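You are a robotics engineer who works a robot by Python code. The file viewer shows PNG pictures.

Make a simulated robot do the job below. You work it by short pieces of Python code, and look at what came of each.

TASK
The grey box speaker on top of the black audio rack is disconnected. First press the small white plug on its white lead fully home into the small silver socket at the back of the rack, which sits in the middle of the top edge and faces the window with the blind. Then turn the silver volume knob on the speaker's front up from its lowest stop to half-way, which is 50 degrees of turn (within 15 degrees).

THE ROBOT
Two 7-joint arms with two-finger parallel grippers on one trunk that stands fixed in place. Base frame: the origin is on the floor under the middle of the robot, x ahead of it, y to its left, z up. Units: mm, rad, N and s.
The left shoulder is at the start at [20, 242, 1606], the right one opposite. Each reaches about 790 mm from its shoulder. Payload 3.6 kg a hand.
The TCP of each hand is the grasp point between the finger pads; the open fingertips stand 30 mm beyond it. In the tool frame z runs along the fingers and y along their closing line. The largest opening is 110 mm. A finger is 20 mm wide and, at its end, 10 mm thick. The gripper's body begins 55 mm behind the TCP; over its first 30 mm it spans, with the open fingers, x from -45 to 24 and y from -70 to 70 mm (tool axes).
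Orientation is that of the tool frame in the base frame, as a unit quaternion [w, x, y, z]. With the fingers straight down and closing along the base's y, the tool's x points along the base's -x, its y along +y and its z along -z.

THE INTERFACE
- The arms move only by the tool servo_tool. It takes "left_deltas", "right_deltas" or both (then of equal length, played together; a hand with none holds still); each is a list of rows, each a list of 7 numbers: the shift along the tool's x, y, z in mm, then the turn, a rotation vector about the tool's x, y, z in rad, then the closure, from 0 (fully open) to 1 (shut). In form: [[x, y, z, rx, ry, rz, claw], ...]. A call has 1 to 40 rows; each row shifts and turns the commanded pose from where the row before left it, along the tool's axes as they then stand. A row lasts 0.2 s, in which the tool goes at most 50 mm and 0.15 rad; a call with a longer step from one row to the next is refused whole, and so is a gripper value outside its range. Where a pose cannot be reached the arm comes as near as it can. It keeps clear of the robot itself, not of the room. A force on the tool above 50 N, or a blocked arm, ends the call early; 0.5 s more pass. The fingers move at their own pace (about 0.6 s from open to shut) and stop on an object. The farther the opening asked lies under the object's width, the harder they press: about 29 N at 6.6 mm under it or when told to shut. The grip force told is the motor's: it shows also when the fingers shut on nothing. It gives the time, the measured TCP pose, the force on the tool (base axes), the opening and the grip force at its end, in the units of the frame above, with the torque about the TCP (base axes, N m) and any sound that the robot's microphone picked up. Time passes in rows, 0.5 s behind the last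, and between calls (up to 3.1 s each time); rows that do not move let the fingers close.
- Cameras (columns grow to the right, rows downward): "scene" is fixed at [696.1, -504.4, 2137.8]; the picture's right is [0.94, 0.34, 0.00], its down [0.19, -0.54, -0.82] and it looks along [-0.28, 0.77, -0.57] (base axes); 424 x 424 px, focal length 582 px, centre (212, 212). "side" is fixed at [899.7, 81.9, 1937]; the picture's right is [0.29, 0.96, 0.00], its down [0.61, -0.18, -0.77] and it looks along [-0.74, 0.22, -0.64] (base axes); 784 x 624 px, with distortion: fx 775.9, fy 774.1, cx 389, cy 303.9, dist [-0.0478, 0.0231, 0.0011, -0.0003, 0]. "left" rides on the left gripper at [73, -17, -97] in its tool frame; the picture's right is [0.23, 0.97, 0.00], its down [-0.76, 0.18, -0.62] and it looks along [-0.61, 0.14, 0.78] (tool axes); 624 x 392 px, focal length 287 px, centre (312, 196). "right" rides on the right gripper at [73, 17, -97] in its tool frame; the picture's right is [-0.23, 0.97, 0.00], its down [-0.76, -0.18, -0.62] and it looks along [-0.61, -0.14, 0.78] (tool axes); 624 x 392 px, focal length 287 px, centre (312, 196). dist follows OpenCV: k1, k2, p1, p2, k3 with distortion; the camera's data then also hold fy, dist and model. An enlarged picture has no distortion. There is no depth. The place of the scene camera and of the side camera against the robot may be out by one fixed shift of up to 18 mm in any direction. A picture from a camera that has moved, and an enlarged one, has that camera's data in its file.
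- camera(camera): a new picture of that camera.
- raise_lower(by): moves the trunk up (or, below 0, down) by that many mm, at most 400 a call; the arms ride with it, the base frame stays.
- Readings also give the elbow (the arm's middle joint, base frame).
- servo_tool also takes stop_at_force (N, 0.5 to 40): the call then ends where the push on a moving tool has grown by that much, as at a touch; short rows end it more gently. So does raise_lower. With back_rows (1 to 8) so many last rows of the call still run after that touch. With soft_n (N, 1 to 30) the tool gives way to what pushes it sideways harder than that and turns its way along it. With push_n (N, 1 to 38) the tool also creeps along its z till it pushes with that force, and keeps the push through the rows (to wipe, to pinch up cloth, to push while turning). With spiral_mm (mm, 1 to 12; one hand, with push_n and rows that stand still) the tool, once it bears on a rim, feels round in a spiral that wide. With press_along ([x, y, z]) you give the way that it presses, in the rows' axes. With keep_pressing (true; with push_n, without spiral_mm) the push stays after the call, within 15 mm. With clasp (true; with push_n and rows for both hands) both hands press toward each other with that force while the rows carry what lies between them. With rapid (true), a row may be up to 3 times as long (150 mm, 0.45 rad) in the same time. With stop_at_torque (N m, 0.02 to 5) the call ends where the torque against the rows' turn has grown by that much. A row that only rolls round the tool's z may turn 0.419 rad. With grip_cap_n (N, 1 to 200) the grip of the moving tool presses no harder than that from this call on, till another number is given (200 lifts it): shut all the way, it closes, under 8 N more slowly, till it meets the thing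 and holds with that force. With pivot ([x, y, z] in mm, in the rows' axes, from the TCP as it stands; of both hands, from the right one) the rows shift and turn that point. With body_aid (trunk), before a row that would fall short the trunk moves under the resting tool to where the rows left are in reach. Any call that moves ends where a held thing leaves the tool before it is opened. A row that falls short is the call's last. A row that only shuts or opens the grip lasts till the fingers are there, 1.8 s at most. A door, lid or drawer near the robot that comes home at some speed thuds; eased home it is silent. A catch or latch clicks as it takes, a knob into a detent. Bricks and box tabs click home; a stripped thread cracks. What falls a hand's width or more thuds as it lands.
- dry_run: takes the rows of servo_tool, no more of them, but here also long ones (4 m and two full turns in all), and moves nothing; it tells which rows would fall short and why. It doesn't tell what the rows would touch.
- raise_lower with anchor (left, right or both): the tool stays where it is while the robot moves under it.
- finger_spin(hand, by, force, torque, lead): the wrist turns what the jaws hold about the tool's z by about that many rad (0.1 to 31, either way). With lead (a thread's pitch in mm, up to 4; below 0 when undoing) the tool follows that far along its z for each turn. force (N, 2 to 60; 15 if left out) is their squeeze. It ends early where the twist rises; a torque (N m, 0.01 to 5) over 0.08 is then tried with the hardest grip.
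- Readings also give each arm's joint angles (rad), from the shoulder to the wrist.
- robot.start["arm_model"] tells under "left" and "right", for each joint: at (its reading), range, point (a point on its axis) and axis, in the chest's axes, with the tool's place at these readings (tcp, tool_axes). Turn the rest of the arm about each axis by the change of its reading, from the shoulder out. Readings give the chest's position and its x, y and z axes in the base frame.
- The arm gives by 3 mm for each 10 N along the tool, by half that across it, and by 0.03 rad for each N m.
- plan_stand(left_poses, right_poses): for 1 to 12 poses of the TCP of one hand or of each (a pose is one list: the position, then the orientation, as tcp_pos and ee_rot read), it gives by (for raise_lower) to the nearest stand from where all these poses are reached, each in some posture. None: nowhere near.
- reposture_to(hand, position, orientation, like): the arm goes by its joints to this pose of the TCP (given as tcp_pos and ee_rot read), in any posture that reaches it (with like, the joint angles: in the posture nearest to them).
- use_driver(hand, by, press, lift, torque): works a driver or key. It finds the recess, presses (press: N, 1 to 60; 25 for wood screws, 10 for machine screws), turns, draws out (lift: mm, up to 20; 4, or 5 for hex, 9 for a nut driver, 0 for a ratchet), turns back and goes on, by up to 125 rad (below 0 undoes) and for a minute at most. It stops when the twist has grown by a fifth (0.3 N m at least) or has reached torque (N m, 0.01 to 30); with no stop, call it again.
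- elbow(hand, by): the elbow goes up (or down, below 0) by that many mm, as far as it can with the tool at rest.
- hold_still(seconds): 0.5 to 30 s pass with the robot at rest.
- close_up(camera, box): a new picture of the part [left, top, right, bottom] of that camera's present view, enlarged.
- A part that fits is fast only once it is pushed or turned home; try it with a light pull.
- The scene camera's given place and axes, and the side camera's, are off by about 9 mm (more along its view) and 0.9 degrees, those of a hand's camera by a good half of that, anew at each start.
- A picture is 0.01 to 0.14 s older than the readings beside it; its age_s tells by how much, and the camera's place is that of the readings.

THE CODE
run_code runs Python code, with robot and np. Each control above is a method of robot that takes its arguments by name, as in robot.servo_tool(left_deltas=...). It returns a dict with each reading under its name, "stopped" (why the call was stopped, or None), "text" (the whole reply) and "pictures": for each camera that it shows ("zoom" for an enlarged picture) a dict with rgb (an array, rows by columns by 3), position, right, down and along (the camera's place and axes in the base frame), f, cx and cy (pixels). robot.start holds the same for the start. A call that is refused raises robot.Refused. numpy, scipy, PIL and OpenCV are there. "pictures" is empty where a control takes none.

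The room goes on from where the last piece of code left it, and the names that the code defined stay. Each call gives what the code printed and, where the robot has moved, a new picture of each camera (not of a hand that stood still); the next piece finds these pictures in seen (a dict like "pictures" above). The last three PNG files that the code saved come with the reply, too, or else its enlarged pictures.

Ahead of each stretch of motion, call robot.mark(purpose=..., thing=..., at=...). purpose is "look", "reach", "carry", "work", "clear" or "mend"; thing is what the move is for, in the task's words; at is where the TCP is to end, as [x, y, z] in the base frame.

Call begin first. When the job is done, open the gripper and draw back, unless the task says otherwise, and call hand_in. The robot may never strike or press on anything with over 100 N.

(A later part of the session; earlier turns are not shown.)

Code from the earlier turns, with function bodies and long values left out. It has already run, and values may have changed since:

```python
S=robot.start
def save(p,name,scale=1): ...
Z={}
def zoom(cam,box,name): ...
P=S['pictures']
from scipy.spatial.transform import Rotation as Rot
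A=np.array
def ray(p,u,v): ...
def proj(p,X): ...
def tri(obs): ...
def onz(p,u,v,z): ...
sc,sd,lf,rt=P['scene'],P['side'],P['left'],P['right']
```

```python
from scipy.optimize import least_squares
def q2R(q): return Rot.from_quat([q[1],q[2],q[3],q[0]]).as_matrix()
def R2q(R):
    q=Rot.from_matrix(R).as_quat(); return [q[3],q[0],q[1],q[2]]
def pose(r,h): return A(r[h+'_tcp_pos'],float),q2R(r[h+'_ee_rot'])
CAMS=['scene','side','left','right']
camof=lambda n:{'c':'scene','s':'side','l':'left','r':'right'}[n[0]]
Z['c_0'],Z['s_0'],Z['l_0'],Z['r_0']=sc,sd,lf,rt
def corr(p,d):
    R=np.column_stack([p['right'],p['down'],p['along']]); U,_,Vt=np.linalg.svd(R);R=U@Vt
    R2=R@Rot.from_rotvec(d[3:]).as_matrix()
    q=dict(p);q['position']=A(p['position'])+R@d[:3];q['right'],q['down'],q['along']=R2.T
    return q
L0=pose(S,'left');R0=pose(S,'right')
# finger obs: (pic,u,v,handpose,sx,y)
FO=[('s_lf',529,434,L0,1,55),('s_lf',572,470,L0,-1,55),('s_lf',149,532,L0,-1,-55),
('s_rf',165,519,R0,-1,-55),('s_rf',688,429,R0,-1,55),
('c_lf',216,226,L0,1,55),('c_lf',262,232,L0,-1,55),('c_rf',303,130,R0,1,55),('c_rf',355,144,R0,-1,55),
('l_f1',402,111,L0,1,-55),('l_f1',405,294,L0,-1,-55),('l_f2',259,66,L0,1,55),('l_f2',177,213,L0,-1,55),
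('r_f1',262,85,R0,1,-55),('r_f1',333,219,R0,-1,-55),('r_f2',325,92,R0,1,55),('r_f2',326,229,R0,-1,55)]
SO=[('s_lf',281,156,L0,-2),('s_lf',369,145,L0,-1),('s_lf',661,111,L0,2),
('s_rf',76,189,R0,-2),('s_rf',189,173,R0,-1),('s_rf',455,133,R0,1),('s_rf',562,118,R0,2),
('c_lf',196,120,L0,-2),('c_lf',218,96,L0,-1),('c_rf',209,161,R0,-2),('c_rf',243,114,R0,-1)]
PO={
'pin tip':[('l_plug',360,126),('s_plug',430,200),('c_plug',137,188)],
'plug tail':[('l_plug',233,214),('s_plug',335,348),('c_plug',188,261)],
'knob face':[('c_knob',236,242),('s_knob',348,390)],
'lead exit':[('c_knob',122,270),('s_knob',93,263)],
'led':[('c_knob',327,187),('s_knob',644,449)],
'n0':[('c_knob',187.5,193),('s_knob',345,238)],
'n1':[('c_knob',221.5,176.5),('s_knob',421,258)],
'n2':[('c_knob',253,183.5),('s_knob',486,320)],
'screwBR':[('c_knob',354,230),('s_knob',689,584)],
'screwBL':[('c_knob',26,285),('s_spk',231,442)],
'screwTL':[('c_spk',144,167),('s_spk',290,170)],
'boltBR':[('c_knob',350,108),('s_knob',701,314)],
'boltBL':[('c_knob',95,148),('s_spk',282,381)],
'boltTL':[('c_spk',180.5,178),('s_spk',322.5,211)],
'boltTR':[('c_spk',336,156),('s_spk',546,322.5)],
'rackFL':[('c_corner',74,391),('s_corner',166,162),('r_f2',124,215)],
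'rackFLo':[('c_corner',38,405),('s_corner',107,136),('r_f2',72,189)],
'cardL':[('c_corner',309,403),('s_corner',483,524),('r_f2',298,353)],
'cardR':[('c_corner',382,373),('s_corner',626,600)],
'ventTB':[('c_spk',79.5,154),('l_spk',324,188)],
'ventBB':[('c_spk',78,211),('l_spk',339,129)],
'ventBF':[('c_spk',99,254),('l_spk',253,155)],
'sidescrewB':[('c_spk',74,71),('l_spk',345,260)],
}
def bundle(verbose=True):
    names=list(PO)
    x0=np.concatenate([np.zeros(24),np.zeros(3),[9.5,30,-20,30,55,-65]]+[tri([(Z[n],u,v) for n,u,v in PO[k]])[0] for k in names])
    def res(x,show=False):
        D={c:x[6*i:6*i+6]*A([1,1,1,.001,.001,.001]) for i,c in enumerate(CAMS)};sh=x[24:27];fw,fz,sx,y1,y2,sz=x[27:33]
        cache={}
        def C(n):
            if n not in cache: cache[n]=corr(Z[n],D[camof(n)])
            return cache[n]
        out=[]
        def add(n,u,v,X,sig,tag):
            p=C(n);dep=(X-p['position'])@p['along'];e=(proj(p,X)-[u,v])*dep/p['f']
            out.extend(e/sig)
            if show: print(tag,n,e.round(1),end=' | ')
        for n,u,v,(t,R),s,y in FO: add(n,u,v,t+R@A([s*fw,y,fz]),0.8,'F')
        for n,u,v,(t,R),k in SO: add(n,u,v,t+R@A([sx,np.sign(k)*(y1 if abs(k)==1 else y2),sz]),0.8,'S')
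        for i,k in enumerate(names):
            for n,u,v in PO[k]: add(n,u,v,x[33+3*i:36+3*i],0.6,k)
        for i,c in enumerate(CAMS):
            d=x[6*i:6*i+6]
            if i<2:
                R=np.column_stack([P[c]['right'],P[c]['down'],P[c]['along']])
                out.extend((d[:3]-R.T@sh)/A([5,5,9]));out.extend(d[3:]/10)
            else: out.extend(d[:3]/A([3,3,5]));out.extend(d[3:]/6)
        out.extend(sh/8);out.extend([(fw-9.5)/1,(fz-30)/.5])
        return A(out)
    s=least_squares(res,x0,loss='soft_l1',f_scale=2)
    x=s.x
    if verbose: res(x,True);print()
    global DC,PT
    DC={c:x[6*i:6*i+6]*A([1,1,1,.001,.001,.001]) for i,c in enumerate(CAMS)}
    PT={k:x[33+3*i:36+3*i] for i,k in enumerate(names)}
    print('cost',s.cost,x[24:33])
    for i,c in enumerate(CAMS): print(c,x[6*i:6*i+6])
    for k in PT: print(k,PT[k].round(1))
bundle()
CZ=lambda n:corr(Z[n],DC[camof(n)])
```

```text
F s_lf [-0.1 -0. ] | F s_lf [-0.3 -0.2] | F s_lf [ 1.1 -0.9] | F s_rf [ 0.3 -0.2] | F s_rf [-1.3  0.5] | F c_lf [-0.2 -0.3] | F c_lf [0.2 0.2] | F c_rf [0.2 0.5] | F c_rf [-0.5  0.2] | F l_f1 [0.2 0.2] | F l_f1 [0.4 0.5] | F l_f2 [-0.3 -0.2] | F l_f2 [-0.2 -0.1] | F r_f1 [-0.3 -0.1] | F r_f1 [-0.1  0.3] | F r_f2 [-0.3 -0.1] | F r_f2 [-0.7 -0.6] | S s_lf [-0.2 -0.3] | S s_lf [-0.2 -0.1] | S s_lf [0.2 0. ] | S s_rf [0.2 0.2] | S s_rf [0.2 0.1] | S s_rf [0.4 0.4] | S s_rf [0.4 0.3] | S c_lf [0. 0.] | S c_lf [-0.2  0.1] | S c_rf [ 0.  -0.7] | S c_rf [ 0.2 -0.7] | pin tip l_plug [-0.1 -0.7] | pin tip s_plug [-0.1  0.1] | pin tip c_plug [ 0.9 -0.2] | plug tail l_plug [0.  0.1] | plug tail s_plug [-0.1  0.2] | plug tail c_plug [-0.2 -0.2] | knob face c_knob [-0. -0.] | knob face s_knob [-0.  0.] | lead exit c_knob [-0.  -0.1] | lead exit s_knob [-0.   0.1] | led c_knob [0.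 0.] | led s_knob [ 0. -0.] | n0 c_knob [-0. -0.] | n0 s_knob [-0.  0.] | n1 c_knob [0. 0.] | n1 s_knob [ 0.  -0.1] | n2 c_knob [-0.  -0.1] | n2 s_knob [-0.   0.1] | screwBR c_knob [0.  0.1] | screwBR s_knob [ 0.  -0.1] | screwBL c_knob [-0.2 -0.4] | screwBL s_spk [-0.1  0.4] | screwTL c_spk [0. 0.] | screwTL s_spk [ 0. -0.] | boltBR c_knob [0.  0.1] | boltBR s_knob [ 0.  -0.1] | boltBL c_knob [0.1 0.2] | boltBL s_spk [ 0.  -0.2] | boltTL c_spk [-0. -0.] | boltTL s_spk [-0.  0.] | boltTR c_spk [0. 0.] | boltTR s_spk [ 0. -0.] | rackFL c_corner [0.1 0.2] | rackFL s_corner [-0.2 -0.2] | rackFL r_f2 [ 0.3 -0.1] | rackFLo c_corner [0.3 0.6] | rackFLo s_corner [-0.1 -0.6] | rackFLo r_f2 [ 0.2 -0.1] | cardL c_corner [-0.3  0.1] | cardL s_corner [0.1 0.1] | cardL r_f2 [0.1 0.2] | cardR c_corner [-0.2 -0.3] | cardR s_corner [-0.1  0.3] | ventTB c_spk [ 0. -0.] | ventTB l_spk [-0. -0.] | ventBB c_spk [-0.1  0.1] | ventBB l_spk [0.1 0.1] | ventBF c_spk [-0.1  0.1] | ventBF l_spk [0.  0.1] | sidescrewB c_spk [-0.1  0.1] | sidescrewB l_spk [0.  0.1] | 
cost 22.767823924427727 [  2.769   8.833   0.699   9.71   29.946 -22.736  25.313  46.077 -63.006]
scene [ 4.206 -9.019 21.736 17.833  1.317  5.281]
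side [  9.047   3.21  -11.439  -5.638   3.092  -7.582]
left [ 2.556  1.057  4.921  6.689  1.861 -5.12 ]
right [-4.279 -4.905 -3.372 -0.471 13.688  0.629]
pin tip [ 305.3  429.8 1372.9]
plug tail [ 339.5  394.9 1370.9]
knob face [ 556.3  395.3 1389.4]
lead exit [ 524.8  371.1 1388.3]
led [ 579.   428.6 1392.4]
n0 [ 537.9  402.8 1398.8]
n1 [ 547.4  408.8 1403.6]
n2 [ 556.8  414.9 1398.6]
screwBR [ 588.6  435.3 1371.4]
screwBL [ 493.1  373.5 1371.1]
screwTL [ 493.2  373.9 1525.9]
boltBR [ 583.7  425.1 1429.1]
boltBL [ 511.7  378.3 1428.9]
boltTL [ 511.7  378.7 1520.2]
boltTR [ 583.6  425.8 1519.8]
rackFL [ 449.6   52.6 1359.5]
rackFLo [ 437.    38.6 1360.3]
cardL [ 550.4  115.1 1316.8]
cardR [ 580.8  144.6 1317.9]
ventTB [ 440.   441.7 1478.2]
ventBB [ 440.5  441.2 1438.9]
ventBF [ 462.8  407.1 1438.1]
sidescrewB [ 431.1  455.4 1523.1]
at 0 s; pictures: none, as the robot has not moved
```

```python
zt=1360
pts={'FL':onz(CZ('s_corner'),166,162,zt),'BL':onz(CZ('s_corner2'),297,174,zt),'Bs':onz(CZ('s_corner2'),784,323,zt),
'Bs2':onz(CZ('s_plug'),784,133,zt),'Bs3':onz(CZ('s_spk'),784,268,zt),
'Bc1':onz(CZ('c_plug'),0,139,zt),'Bc2':onz(CZ('c_plug'),424,22,zt),
'Bl1':onz(CZ('l_sock'),201,0,zt),'Bl2':onz(CZ('l_sock'),386,392,zt),
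'FR':onz(CZ('c_corner2'),424,358,zt),'F2':onz(CZ('c_corner'),424,256,zt),'R1':onz(CZ('c_corner2'),424,336,zt),'R2':onz(CZ('c_corner2'),135,73,zt)}
for k,v in pts.items(): print(k,v.round(1))
ang=lambda a,b:np.degrees(np.arctan2(*(b-a)[[1,0]]))
print(ang(pts['BL'],pts['Bs3']),ang(pts['Bc1'],pts['Bc2']),ang(pts['Bl1'],pts['Bl2']),ang(pts['FL'],pts['FR']),ang(pts['FL'],pts['BL'])-90,ang(pts['R1'],pts['R2'])-90)
for z in (1360,1350,1340,1330):
    print(z,[onz(CZ('l_sock'),u,v,z)[:2].round(1) for u,v in[(320,147),(346,205),(286,167),(311,224)]],[onz(CZ('c_plug'),u,v,z)[:2].round(1) for u,v in [(230,59)]])
# plug corners
for n,l in {'l_plug':[(247,174),(283,219),(316,116),(350,167),(351,112),(367,138),(329,128),(343,152)]}.items():
    print([onz(CZ(n),u,v,1372)[:2].round(1) for u,v in l])
lead=[(260,476),(245,490),(222,498),(190,495),(150,484),(118,462),(95,425),(68,385),(40,340),(24,300),(20,260),(27,205),(50,172),(80,151),(110,145),(145,149),(185,170),(199,200),(196,235),(180,254),(163,259),(140,245),(126,222),(130,208),(137,203)]
LP=A([onz(CZ('s_spk'),u,v,1362.5) for u,v in lead]);LP[0]=PT['lead exit'];LP[1]=onz(CZ('s_spk'),245,490,1382);LP[2]=onz(CZ('s_spk'),222,498,1374);LP[3]=onz(CZ('s_spk'),190,495,1366)
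print(LP.round(0),np.linalg.norm(np.diff(LP,axis=0),axis=1).sum())
zoom('left',[222,20,282,75],'l_plug2')
zoom('side',[490,290,540,340],'s_plug2')
zoom('scene',[175,242,207,274],'c_plug2')
```

```text
FL [ 450.3   52.8 1360. ]
BL [ 137.1  362.1 1360. ]
Bs [ 215.   442.4 1360. ]
Bs2 [ 291.7  518.1 1360. ]
Bs3 [ 458.9  687.2 1360. ]
Bc1 [ 231.4  456.8 1360. ]
Bc2 [ 373.   598.2 1360. ]
Bl1 [ 269.9  489.4 1360. ]
Bl2 [ 358.9  576.8 1360. ]
FR [ 795.6  399.9 1360. ]
F2 [ 589.3  189.8 1360. ]
R1 [ 794.5  420.2 1360. ]
R2 [ 572.1  646.7 1360. ]
45.29074477156905 44.96566461382621 44.46611506595399 45.156219376539426 45.35457767539728 44.473365257095566
1360 [array([295.9, 531.9]), array([308.7, 544.5]), array([303.1, 524.2]), array([316.1, 536.3])] [array([302.1, 543.2])]
1350 [array([297.4, 533.9]), array([310.6, 546.8]), array([304.8, 525.9]), array([318.1, 538.4])] [array([297. , 556.5])]
1340 [array([298.9, 535.9]), array([312.5, 549.1]), array([306.5, 527.7]), array([320.2, 540.4])] [array([292. , 569.7])]
1330 [array([300.5, 537.8]), array([314.3, 551.4]), array([308.3, 529.4]), array([322.3, 542.5])] [array([286.9, 583. ])]
[array([326.8, 398.5]), array([337. , 410.3]), array([306.4, 417. ]), array([317.6, 428.6]), array([303. , 426.9]), array([308.7, 432.4]), array([308.7, 421.1]), array([314., 426.])]
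[[ 525.  371. 1388.]
 [ 525.  363. 1382.]
 [ 521.  356. 1374.]
 [ 510.  347. 1366.]
 [ 498.  335. 1362.]
 [ 483.  326. 1362.]
 [ 461.  325. 1362.]
 [ 436.  322. 1362.]
 [ 406.  320. 1362.]
 [ 379.  321. 1362.]
 [ 353.  329. 1362.]
 [ 316.  346. 1362.]
 [ 296.  366. 1362.]
 [ 284.  387. 1362.]
 [ 284.  404. 1362.]
 [ 292.  421. 1362.]
 [ 313.  434. 1362.]
 [ 337.  431. 1362.]
 [ 360.  419. 1362.]
 [ 371.  406. 1362.]
 [ 372.  396. 1362.]
 [ 359.  389. 1362.]
 [ 342.  389. 1362.]
 [ 333.  395. 1362.]
 [ 330.  400. 1362.]] 482.22444300887616
l_plug2 (392, 624, 3) {'f': 2048.0, 'cx': 739.6, 'cy': 1254.4}
s_plug2 (630, 784, 3) {'f': 9728.2, 'cx': -1190.4, 'cy': 175.2}
c_plug2 (424, 424, 3) {'f': 7717.7, 'cx': 490.2, 'cy': -397.5}
at 0 s; pictures: l_plug2.png, s_plug2.png, c_plug2.png
```

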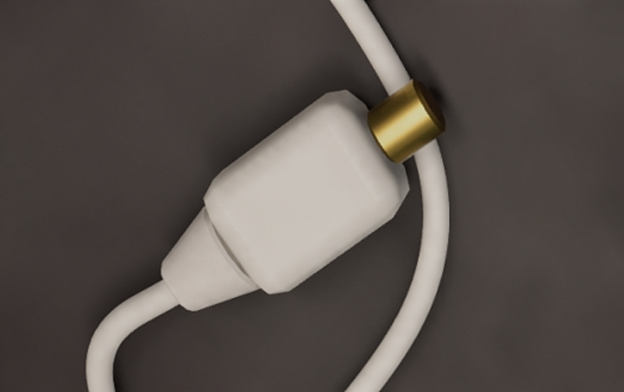

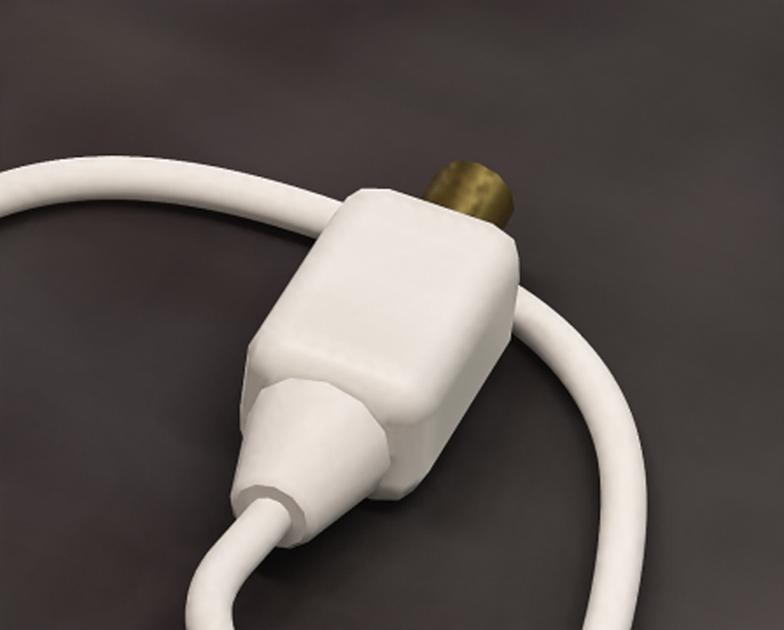

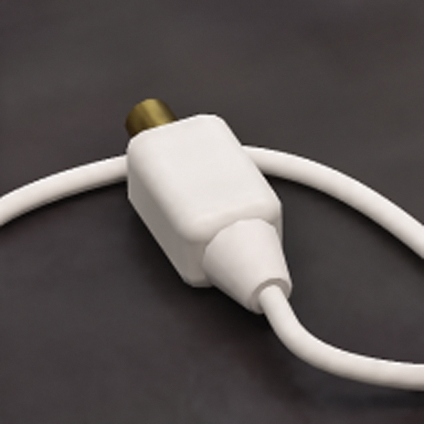

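```python
from scipy.spatial.transform import Slerp
from scipy.interpolate import PchipInterpolator,CubicSpline
def Rdown(yaw):
    a=np.radians(yaw);x=A([np.cos(a),np.sin(a),0]);z=A([0,0,-1.]);return np.column_stack([x,np.cross(z,x),z])
def rows_from(p0,R0_,poses,claws):
    rows=[];p,R=p0,R0_
    for (p1,R1),c in zip(poses,claws):
        rows.append([*map(float,R.T@(p1-p)),*map(float,Rot.from_matrix(R.T@R1).as_rotvec()),float(c)]);p,R=p1,R1
    return rows
def ease(n,ramp=3):
    w=A([min(1,(i+.7)/ramp,(n-i-.3)/ramp) for i in range(n)]);return np.cumsum(w)/w.sum()
def chk(rows):
    a=A(rows);print(len(rows),'rows, max step',np.linalg.norm(a[:,:3],axis=1).max().round(1),np.linalg.norm(a[:,3:6],axis=1).max().round(3))
claw=lambda w:1-w/110
AM=S['arm_model']['left']
def fk(q,chest=None):
    R=np.eye(3);t=np.zeros(3);pts=[]
    for i in range(7):
        a=A(AM['axis'][i]);a=a/np.linalg.norm(a);pt=A(AM['point'][i]);pts.append(R@pt+t)
        Ri=Rot.from_rotvec(a*(q[i]-AM['at'][i])).as_matrix()
        t=t+R@(pt-Ri@pt);R=R@Ri
    c=A(S['chest position']) if chest is None else A(chest)
    return R@A(AM['tcp'])+t+c,R@A(AM['tool_axes']).T,A(pts)+c
ax=PT['pin tip']-PT['plug tail'];print(np.linalg.norm(ax),np.degrees(np.arctan2(ax[1],ax[0])))
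U=A([np.cos(np.radians(45.1)),np.sin(np.radians(45.1)),0]);N=A([-U[1],U[0],0]);UP=A([0,0,1.])
p0,R0_=pose(S,'left')
pre=A([322,413,1445.])
s=ease(31)
poses=[(p0+(pre-p0)*A([k,k,k**1.3]),Rdown(180-225.5*k)) for k in s]
rows1=rows_from(p0,R0_,poses,[claw(110-72*min(1,k*1.5)) for k in s]);chk(rows1)
print(robot.dry_run(left_deltas=rows1)['text'])
# knob poses
a=np.radians(32.9);RR=A([np.cos(a),np.sin(a),0]);FF=A([RR[1],-RR[0],0]);K0=A([547.5,408.8,1389.3])
def knobpose(t,phi,out=11,rad=-4,back=0):
    t=np.radians(t);ph=np.radians(phi);e=np.cos(ph)*UP+np.sin(ph)*RR
    z=-(np.cos(t)*FF+np.sin(t)*e);x=np.sin(t)*FF-np.cos(t)*e
    return K0+out*FF+rad*e-(30+back)*z,np.column_stack([x,np.cross(z,x),z])
for t in (50,55,58):
  for phi in (-55,-10,-5,0,5):
    p,R=knobpose(t,phi);print(t,phi,robot.plan_stand(left_poses=[[*map(float,p),*map(float,R2q(R))]])['text'][:160])
```

```text
48.93323407688645 134.42911442392975
31 rows, max step 8.2 0.139
every row is in reach
50 -55 by: -100.0
50 -10 by: None
50 -5 by: None
50 0 by: None
50 5 by: None
55 -55 by: -100.0
55 -10 by: None
55 -5 by: None
55 0 by: None
55 5 by: None
58 -55 by: 0.0
58 -10 by: None
58 -5 by: None
58 0 by: None
58 5 by: None
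at 0 s; pictures: scene, side
```

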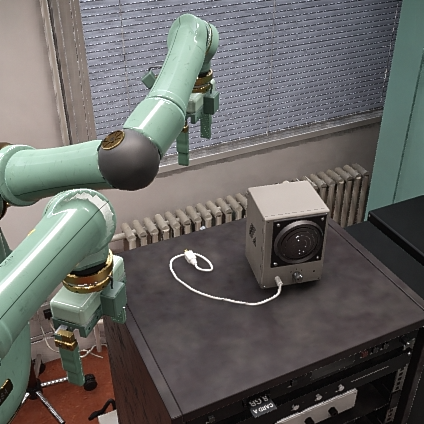

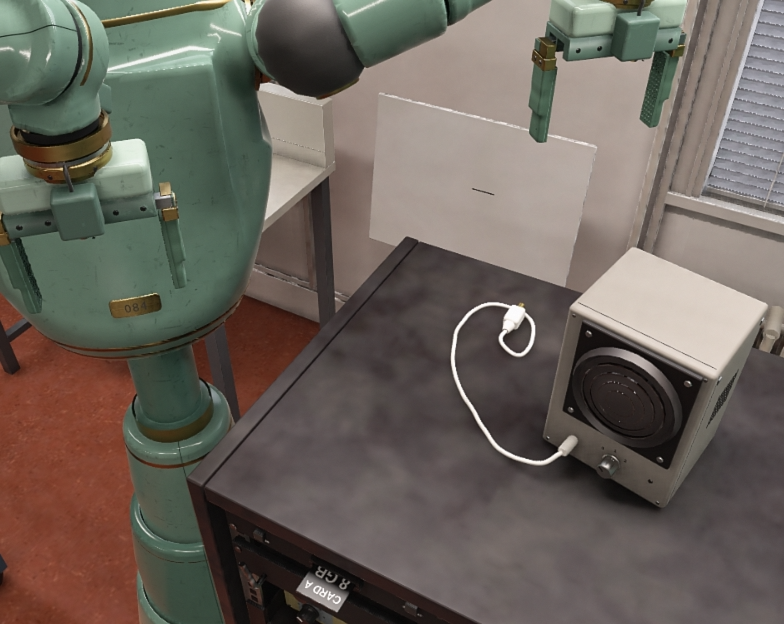

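```python
Sh=A([20.3,242,1605.])
for flip in (0,1):
 for t in (45,55,60,70):
  o=[]
  for phi in (-70,-55,-45,-35,-25,-20,-15,-10):
    p,R=knobpose(t,phi)
    if flip:R=R@np.diag([-1,-1,1])
    w=p-190*R[:,2]
    o.append((phi,int(np.linalg.norm((w-Sh)[:2])),robot.plan_stand(left_poses=[[*map(float,p),*map(float,R2q(R))]]).get('by')))
  print(flip,t,o)
poses=[(p0+(pre-p0)*k,Rdown(180-225.5*k)) for k in (.33,.66,1)]+[knobpose(56,-54,back=60)]+[knobpose(56,ph) for ph in range(-54,7,5)]
r=robot.dry_run(left_deltas=rows_from(p0,R0_,poses,[.7]*len(poses)));print(r['text'])
```

```text
0 45 [(-70, 500, -200.0), (-55, 515, -100.0), (-45, 528, -100.0), (-35, 545, -100.0), (-25, 563, -100.0), (-20, 574, None), (-15, 584, None), (-10, 595, None)]
0 55 [(-70, 464, -100.0), (-55, 481, -100.0), (-45, 497, -100.0), (-35, 516, -100.0), (-25, 539, 0.0), (-20, 551, 0.0), (-15, 564, 0.0), (-10, 577, None)]
0 60 [(-70, 446, 0.0), (-55, 464, 0.0), (-45, 482, -100.0), (-35, 503, 0.0), (-25, 527, 0.0), (-20, 540, 0.0), (-15, 553, 0.0), (-10, 567, 0.0)]
0 70 [(-70, 414, 0.0), (-55, 434, 0.0), (-45, 453, 0.0), (-35, 477, 0.0), (-25, 504, 0.0), (-20, 518, 0.0), (-15, 534, 0.0), (-10, 549, 0.0)]
1 45 [(-70, 500, -200.0), (-55, 515, -100.0), (-45, 528, -100.0), (-35, 545, -100.0), (-25, 563, -100.0), (-20, 574, None), (-15, 584, None), (-10, 595, None)]
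1 55 [(-70, 464, -100.0), (-55, 481, -100.0), (-45, 497, -100.0), (-35, 516, -100.0), (-25, 539, 0.0), (-20, 551, 0.0), (-15, 564, 0.0), (-10, 577, None)]
1 60 [(-70, 446, 0.0), (-55, 464, 0.0), (-45, 482, -100.0), (-35, 503, 0.0), (-25, 527, 0.0), (-20, 540, 0.0), (-15, 553, 0.0), (-10, 567, 0.0)]
1 70 [(-70, 414, 0.0), (-55, 434, 0.0), (-45, 453, 0.0), (-35, 477, 0.0), (-25, 504, 0.0), (-20, 518, 0.0), (-15, 534, 0.0), (-10, 549, 0.0)]
left hand would fall short: row 4, 5, 6, 7, 8, 9, 17 (row 4: joint 2, 3 at its end (1 is at the shoulder); short by 139.0 mm and 0.663 rad; no clear posture reaches the last pose from here; it does with the tool turned by [0.209, -0.384, -0.297] rad about the base axes; with body_aid the robot looks for a place from which the rows are in reach)
at 0 s; pictures: scene, side
```

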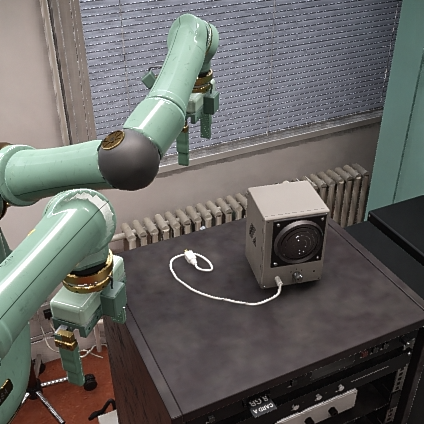

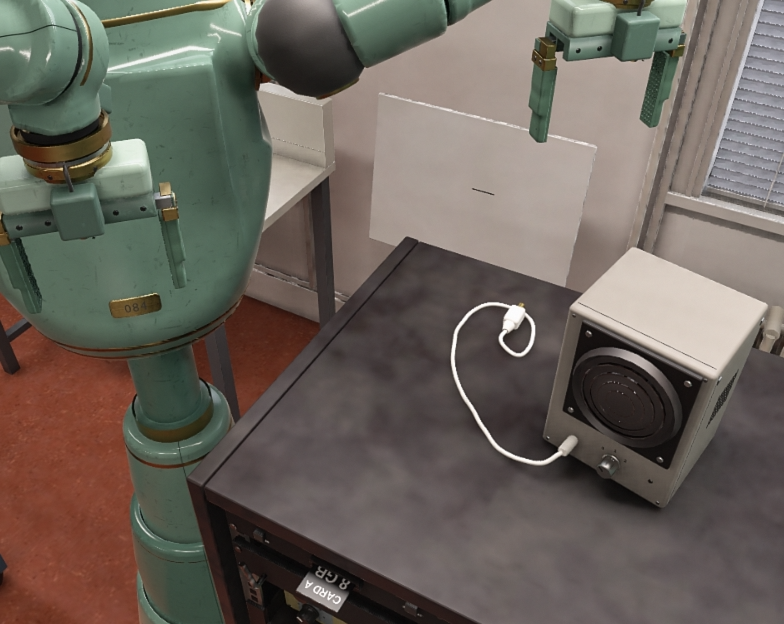

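```python
LIM=A(AM['range'])
def swivel(pts):
    s_,e,w=pts[1],pts[3],pts[5];d=(w-s_)/np.linalg.norm(w-s_)
    dn=-UP+d*d[2];dn/=np.linalg.norm(dn);o=np.cross(d,dn)
    v=e-s_;return np.degrees(np.arctan2(v@o,v@dn))   # 0 down, +90 outward
def ik(p,R,sw,q0,chest=None,lim=False):
    def f(q):
        t,Rq,pts=fk(q,chest)
        return np.r_[t-p,200*Rot.from_matrix(R.T@Rq).as_rotvec(),((swivel(pts)-sw+180)%360-180)*.5]
    s=least_squares(f,q0,method='lm');return s.x,np.linalg.norm(s.fun[:6])
q0=A(S['left_joint angles']);print('start swivel',swivel(fk(q0)[2]))
def marg(q): 
    m=np.minimum(q-LIM[:,0],LIM[:,1]-q);return m.min(),int(m.argmin())+1
q=q0.copy()
for k in np.linspace(0,1,8): q,e=ik(p0+(A([322,413,1398])-p0)*k,Rdown(180-225.5*k),-100-25*k,q)
qg=q;print('grasp',q,e,fk(q)[2][3])
for dz in (0,-100,-200):
 ch=A(S['chest position'])+[0,0,dz]
 for t in (55,60):
  for phi in (-55,-50,-45,-40,-30):
    best=[];q=A([1.7,-.3,2.3,1.1,-.5,2.0,-2.0])
    for sw in range(-120,-165,-4):
        q,e=ik(*knobpose(t,phi),sw,q,ch);best.append((round(marg(q)[0],3),sw,marg(q)[1],round(e,1),q.round(2).tolist()))
    print(dz,t,phi,max(best))
```

```text
start swivel -88.57376587955855
grasp [ 2.069 -0.323  2.15   2.111  1.     1.179 -2.691] 2.3740739928063096e-13 [ 294.563  165.987 1736.521]
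0 55 -55 (np.float64(-0.065), -140, 2, np.float64(0.0), [1.89, -0.47, 2.58, 1.41, -0.93, 0.73, 0.03])
0 55 -50 (np.float64(-0.047), -140, 2, np.float64(0.0), [1.91, -0.45, 2.57, 1.38, -0.78, 0.73, -0.17])
0 55 -45 (np.float64(-0.025), -140, 2, np.float64(0.0), [1.91, -0.43, 2.56, 1.35, -0.65, 0.76, -0.38])
0 55 -40 (np.float64(-0.001), -140, 2, np.float64(0.0), [1.92, -0.4, 2.55, 1.3, -0.53, 0.81, -0.58])
0 55 -30 (np.float64(0.044), -140, 3, np.float64(0.0), [1.9, -0.34, 2.52, 1.18, -0.38, 0.98, -0.93])
0 60 -55 (np.float64(-0.072), -140, 2, np.float64(0.0), [1.94, -0.47, 2.59, 1.51, -1.0, 0.57, 0.18])
0 60 -50 (np.float64(-0.054), -140, 2, np.float64(0.0), [1.95, -0.45, 2.58, 1.48, -0.8, 0.57, -0.08])
0 60 -45 (np.float64(-0.032), -140, 2, np.float64(0.0), [1.96, -0.43, 2.57, 1.44, -0.61, 0.59, -0.33])
0 60 -40 (np.float64(-0.007), -140, 2, np.float64(0.0), [1.97, -0.41, 2.56, 1.39, -0.45, 0.65, -0.57])
0 60 -30 (np.float64(0.038), -140, 3, np.float64(0.0), [1.95, -0.35, 2.53, 1.27, -0.26, 0.84, -0.96])
-100 55 -55 (np.float64(-0.078), -140, 2, np.float64(0.0), [2.14, -0.48, 2.61, 1.49, -0.83, 0.76, -0.23])
-100 55 -50 (np.float64(-0.058), -140, 2, np.float64(0.0), [2.14, -0.46, 2.59, 1.45, -0.7, 0.8, -0.43])
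-100 55 -45 (np.float64(-0.035), -140, 2, np.float64(0.0), [2.14, -0.44, 2.58, 1.4, -0.59, 0.85, -0.62])
-100 55 -40 (np.float64(-0.009), -140, 2, np.float64(0.0), [2.13, -0.41, 2.56, 1.34, -0.51, 0.93, -0.8])
-100 55 -30 (np.float64(0.042), -140, 3, np.float64(0.0), [2.1, -0.35, 2.52, 1.2, -0.41, 1.13, -1.12])
-100 60 -55 (np.float64(-0.084), -140, 2, np.float64(0.0), [2.18, -0.49, 2.62, 1.58, -0.83, 0.6, -0.15])
-100 60 -50 (np.float64(-0.064), -140, 2, np.float64(0.0), [2.19, -0.47, 2.6, 1.53, -0.65, 0.64, -0.4])
-100 60 -45 (np.float64(-0.04), -140, 2, np.float64(0.0), [2.19, -0.44, 2.58, 1.48, -0.5, 0.7, -0.63])
-100 60 -40 (np.float64(-0.014), -140, 2, np.float64(0.0), [2.18, -0.42, 2.56, 1.42, -0.4, 0.79, -0.83])
-100 60 -30 (np.float64(0.043), -140, 3, np.float64(0.0), [2.14, -0.35, 2.52, 1.28, -0.29, 1.01, -1.16])
-200 55 -55 (np.float64(-0.062), -140, 2, np.float64(0.0), [2.33, -0.46, 2.61, 1.45, -0.75, 0.88, -0.53])
-200 55 -50 (np.float64(-0.039), -140, 2, np.float64(0.0), [2.32, -0.44, 2.59, 1.39, -0.65, 0.95, -0.72])
-200 55 -45 (np.float64(-0.013), -140, 2, np.float64(0.0), [2.31, -0.41, 2.57, 1.33, -0.58, 1.03, -0.89])
-200 55 -40 (np.float64(0.015), -140, 2, np.float64(0.0), [2.29, -0.39, 2.55, 1.25, -0.53, 1.13, -1.04])
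-200 55 -30 (np.float64(0.059), -140, 3, np.float64(0.0), [2.23, -0.32, 2.51, 1.08, -0.49, 1.36, -1.33])
-200 60 -55 (np.float64(-0.068), -140, 2, np.float64(0.0), [2.38, -0.47, 2.61, 1.53, -0.68, 0.73, -0.52])
-200 60 -50 (np.float64(-0.045), -140, 2, np.float64(0.0), [2.37, -0.45, 2.59, 1.47, -0.56, 0.8, -0.73])
-200 60 -45 (np.float64(-0.019), -140, 2, np.float64(0.0), [2.36, -0.42, 2.57, 1.41, -0.47, 0.89, -0.91])
-200 60 -40 (np.float64(0.01), -140, 2, np.float64(0.0), [2.34, -0.39, 2.55, 1.33, -0.41, 1.0, -1.08])
-200 60 -30 (np.float64(0.064), -140, 3, np.float64(0.0), [2.28, -0.32, 2.5, 1.15, -0.37, 1.26, -1.36])
at 0 s; pictures: none, as the robot has not moved
```

```python
rng=np.random.default_rng(0)
def allik(p,R,sw,chest=None,n=14):
    out=[]
    for i in range(n):
        q,e=ik(p,R,sw,rng.uniform(LIM[:,0],LIM[:,1]),chest)
        q=(q+np.pi)%(2*np.pi)-np.pi
        if e<.5 and marg(q)[0]>0 and abs((swivel(fk(q,chest)[2])-sw+180)%360-180)<2 and not any(np.abs(q-o).max()<.05 for o in out): out.append(q)
    return out
T={'grasp':(A([322,413,1398.]),Rdown(-45.5)),'insert':(A([280,564,1375.]),Rdown(135)),'knob0':knobpose(56,-52),'knob1':knobpose(56,-2)}
for k,(p,R) in T.items():
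    for sw in (-120,-90,-45,60,90,120):
        for q in allik(p,R,sw): print(k,sw,q.round(2),round(marg(q)[0],2),fk(q)[2][3].round(0))
```

```text
grasp -120 [ 2.   -0.36  2.08  2.11  1.02  1.27 -2.74] 0.04 [ 299.  156. 1718.]
grasp -120 [ 2.   -0.36  2.08  2.11 -1.42 -1.27  1.11] 0.04 [ 299.  155. 1718.]
grasp 60 [ 0.21  1.1   0.02  2.11  2.42 -2.7  -2.27] 0.17 [  79.  520. 1473.]
grasp 90 [ 1.14  1.51 -1.18  2.11  2.13 -1.88 -2.74] 0.27 [  68.  552. 1596.]
grasp 90 [ 1.14  1.51 -1.18  2.11 -2.22  1.88 -0.79] 0.4 [  68.  552. 1596.]
grasp 120 [-0.33  2.    0.01  2.11 -1.73  1.27 -0.59] 0.4 [  89.  526. 1718.]
insert -120 [1.89 0.12 1.96 1.82 0.97 1.28 0.19] 0.52 [ 315.  306. 1692.]
insert -120 [ 1.89  0.12  1.96  1.82 -1.45 -1.28 -2.24] 0.52 [ 315.  306. 1692.]
insert -90 [ 1.51  0.03  1.65  1.82 -0.91 -1.83 -2.06] 0.43 [ 331.  279. 1584.]
insert -90 [ 1.51  0.03  1.65  1.82  1.07  1.83 -0.07] 0.43 [ 331.  280. 1584.]
insert 60 [ 2.86  2.05 -2.54  1.82  2.15 -2.5   0.16] 0.02 [   7.  527. 1475.]
insert 90 [ 1.9   1.77 -1.97  1.82  2.07 -1.83 -0.14] 0.6 [  -9.  553. 1584.]
insert 120 [ 0.25  1.9  -0.7   1.81 -1.69  1.28  2.03] 0.66 [  21.  543. 1692.]
knob0 60 [ 0.99  0.53 -0.96  1.42  1.08 -2.65 -2.4 ] 0.22 [ 264.  381. 1465.]
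knob0 60 [ 0.99  0.53 -0.96  1.42  2.01  2.65 -1.46] 0.22 [ 264.  380. 1465.]
knob0 90 [ 1.36  0.63 -1.58  1.42  1.46 -2.46 -2.18] 0.4 [ 283.  403. 1549.]
knob0 90 [ 1.36  0.63 -1.58  1.42  2.69  2.46 -0.95] 0.17 [ 283.  403. 1549.]
knob0 120 [ 1.73  0.53 -2.2   1.42  1.65 -2.06 -2.17] 0.37 [ 301.  379. 1633.]
knob1 -120 [ 1.62 -0.1   2.1   0.45 -0.11  1.88 -1.82] 0.3 [ 334.  236. 1605.]
knob1 -120 [ 1.62 -0.1   2.1   0.45 -2.04 -1.88  2.53] 0.3 [ 334.  236. 1605.]
knob1 -90 [ 1.51 -0.13  1.58  0.45 -1.48 -2.    2.5 ] 0.27 [ 333.  230. 1586.]
knob1 -90 [ 1.51 -0.13  1.58  0.45  0.34  2.   -1.97] 0.27 [ 333.  231. 1586.]
knob1 -45 [ 1.36 -0.07  0.79  0.45  0.94  2.27 -2.16] 0.33 [ 330.  242. 1559.]
knob1 -45 [ 1.36 -0.07  0.79  0.45 -0.55 -2.27  2.63] 0.33 [ 330.  241. 1559.]
knob1 60 [ 1.4   0.27 -1.02  0.45  2.65  2.56 -2.02] 0.21 [ 326.  301. 1567.]
knob1 120 [ 1.62  0.27 -2.11  0.45 -2.31  2.19 -1.64] 0.41 [ 328.  301. 1605.]
at 0 s; pictures: none, as the robot has not moved
```

```python
G=A([322,413,1398.])
poses=[(p0+(pre-p0)*k,Rdown(180-225.5*k)) for k in (.25,.5,.75,1)]+[(G,Rdown(-45.5)),(G+[0,0,30],Rdown(-45.5))]
I=A([270,574,1400.])
poses+=[(G+[0,0,30]+(I-G-[0,0,30])*k,Rdown(-45.5+180.5*k)) for k in (.25,.5,.75,1)]+[(A([270,574,1372.]),Rdown(135)),(A([294,550,1372.]),Rdown(135))]
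r=robot.dry_run(left_deltas=rows_from(p0,R0_,poses,[.7]*len(poses)));print(r['text'],r.keys())
```

```text
every row is in reach dict_keys(['stopped', 'text', 'every row is in reach', 'pictures'])
at 0 s; pictures: scene, side
```

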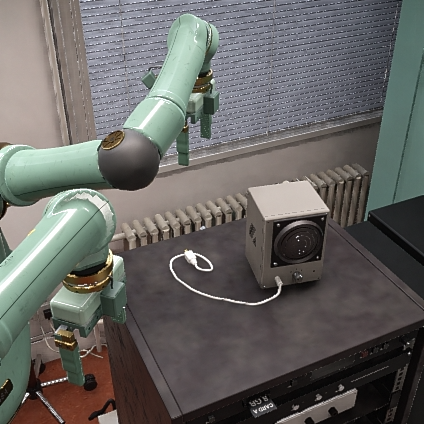

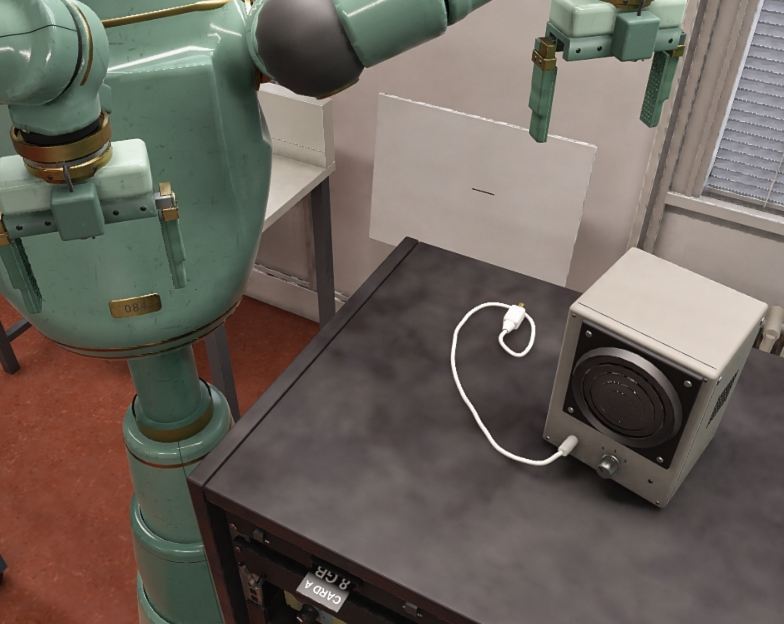

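```python
robot.mark(purpose='reach',thing='small white plug',at=[322,413,1398])
r=robot.servo_tool(left_deltas=rows1);print(r['text']);r_pre=r
```

```text
clock: 6.8
left_tcp_pos: [320.6, 410.6, 1444.1]
left_ee_rot: [0.001, 0.922, -0.387, -0.001]
left_force: [0.7, -0.5, -0.1]
left_ft_torque: [0.0, 0.03, -0.03]
left_width: 39.0
left_finger_force: 0.0
left_joint angles: [2.353, -0.227, 2.292, 2.112, 0.73, 1.007, -2.438]
left_elbow: [254.7, 194.5, 1814.9]
right_tcp_pos: [348.4, 4.3, 1548.3]
right_ee_rot: [-0.001, 0.0, 1.0, 0.0]
right_force: [0.9, 0.1, -0.5]
right_ft_torque: [0.02, 0.02, 0.0]
right_width: 109.9
right_finger_force: 0.2
right_joint angles: [1.92, 0.222, -1.529, 1.744, -1.868, 1.988, -2.257]
right_elbow: [310.0, -281.9, 1712.5]
left joints allow a turn about the tool's z of: [1.047, -5.76]
trunk travel left (down, up): [-719.0, 44.0]
chest position: [0.5, 0.8, 1607.3]
chest axes: [[1.0, 0.0, -0.001], [0.0, 1.0, 0.0], [0.001, 0.0, 1.0]]
at 7 s; pictures: scene, left, side
```

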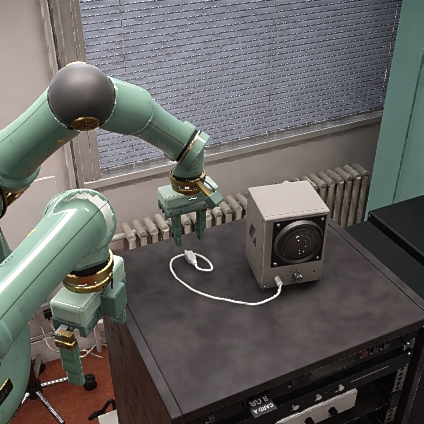

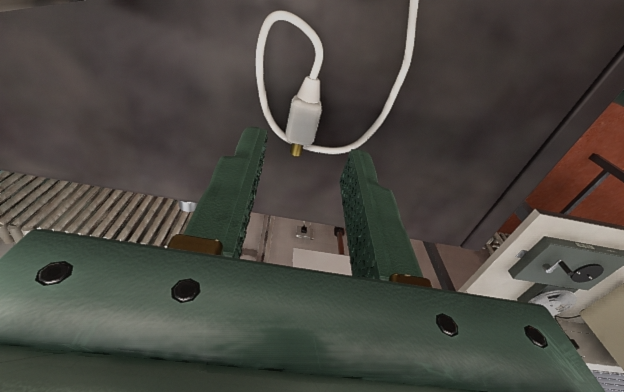

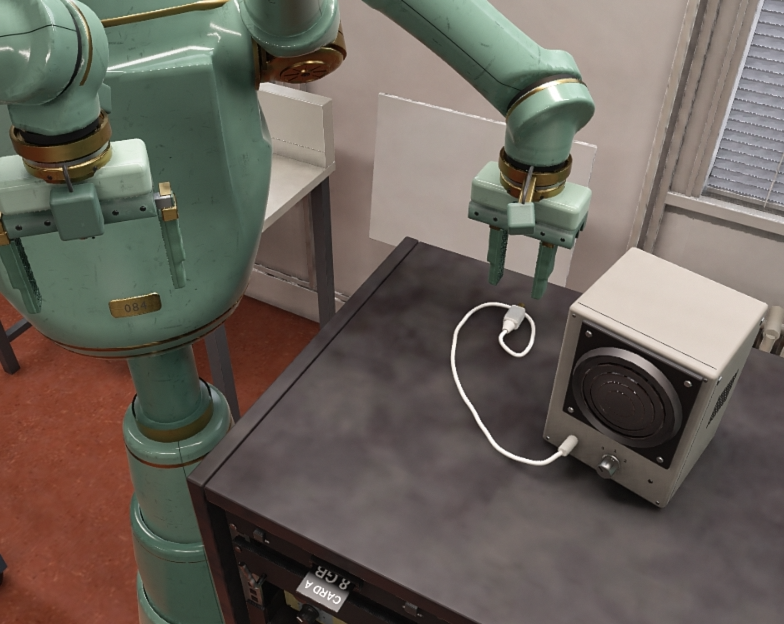

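```python
Z['l_1']=seen['left']
zoom('left',[230,70,390,190],'l1_plug')
zoom('side',[470,225,570,345],'s1_plug')
zoom('scene',[160,210,220,270],'c1_plug')
L1=pose(r_pre,'left')
for p,Lp in ((lf,L0),(seen['left'],L1)):
    print(Lp[1].T@(A(p['position'])-Lp[0]),Lp[1].T@A(p['along']),Lp[1].T@A(p['right']))
print(fk(r_pre['left_joint angles'],r_pre['chest position'])[0],fk(S['left_joint angles'])[0])
```

```text
l1_plug (392, 624, 3) {'f': 938.7, 'cx': 318.5, 'cy': 411.6}
s1_plug (630, 784, 3) {'f': 4047.8, 'cx': -293.3, 'cy': 414.4}
c1_plug (424, 424, 3) {'f': 4116.1, 'cx': 367.5, 'cy': 14.1}
[ 73.609 -16.8   -95.347] [-0.606  0.141  0.783] [0.227 0.974 0.   ]
[ 72.133 -18.247 -96.625] [-0.608  0.143  0.781] [ 0.227  0.974 -0.002]
[ 320.357  412.378 1445.592] [ 312.305  476.418 1620.823]
at 7 s; pictures: l1_plug.png, s1_plug.png, c1_plug.png
```

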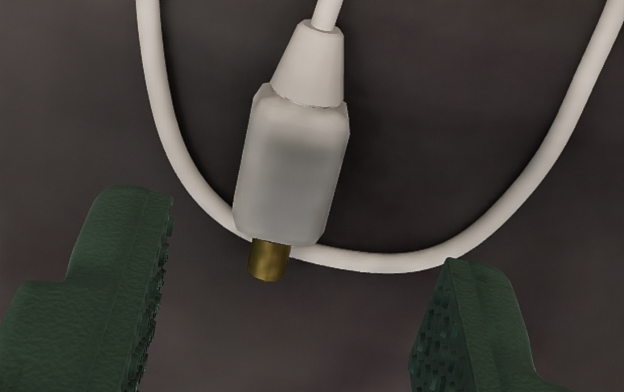

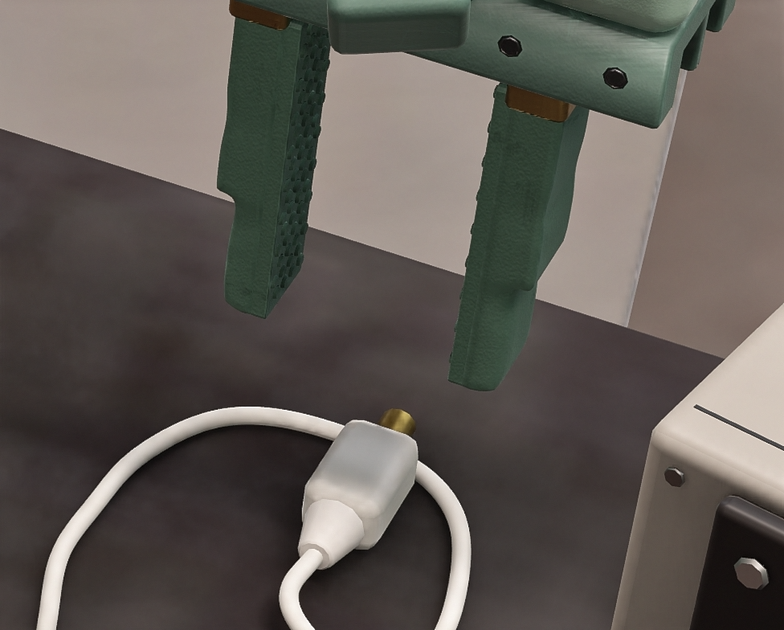

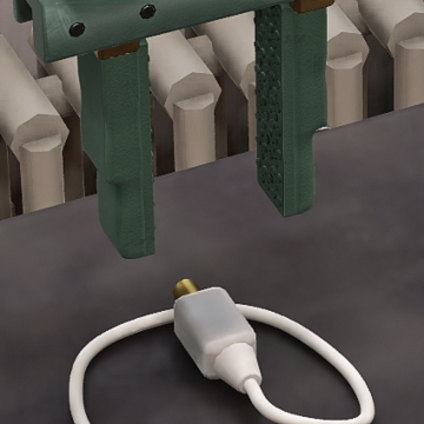

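```python
zoom('left',[150,180,230,230],'l1_sock')
zoom('left',[265,72,345,162],'l1_plug2')
zoom('left',[430,200,530,270],'l1_corner')
```

```text
l1_sock (392, 624, 3) {'f': 2241.3, 'cx': 1263.6, 'cy': 125.8}
l1_plug2 (392, 624, 3) {'f': 1251.6, 'cx': 342.5, 'cy': 540.1}
l1_corner (392, 624, 3) {'f': 1609.1, 'cx': -628.8, 'cy': -22.4}
at 7 s; pictures: l1_sock.png, l1_plug2.png, l1_corner.png
```

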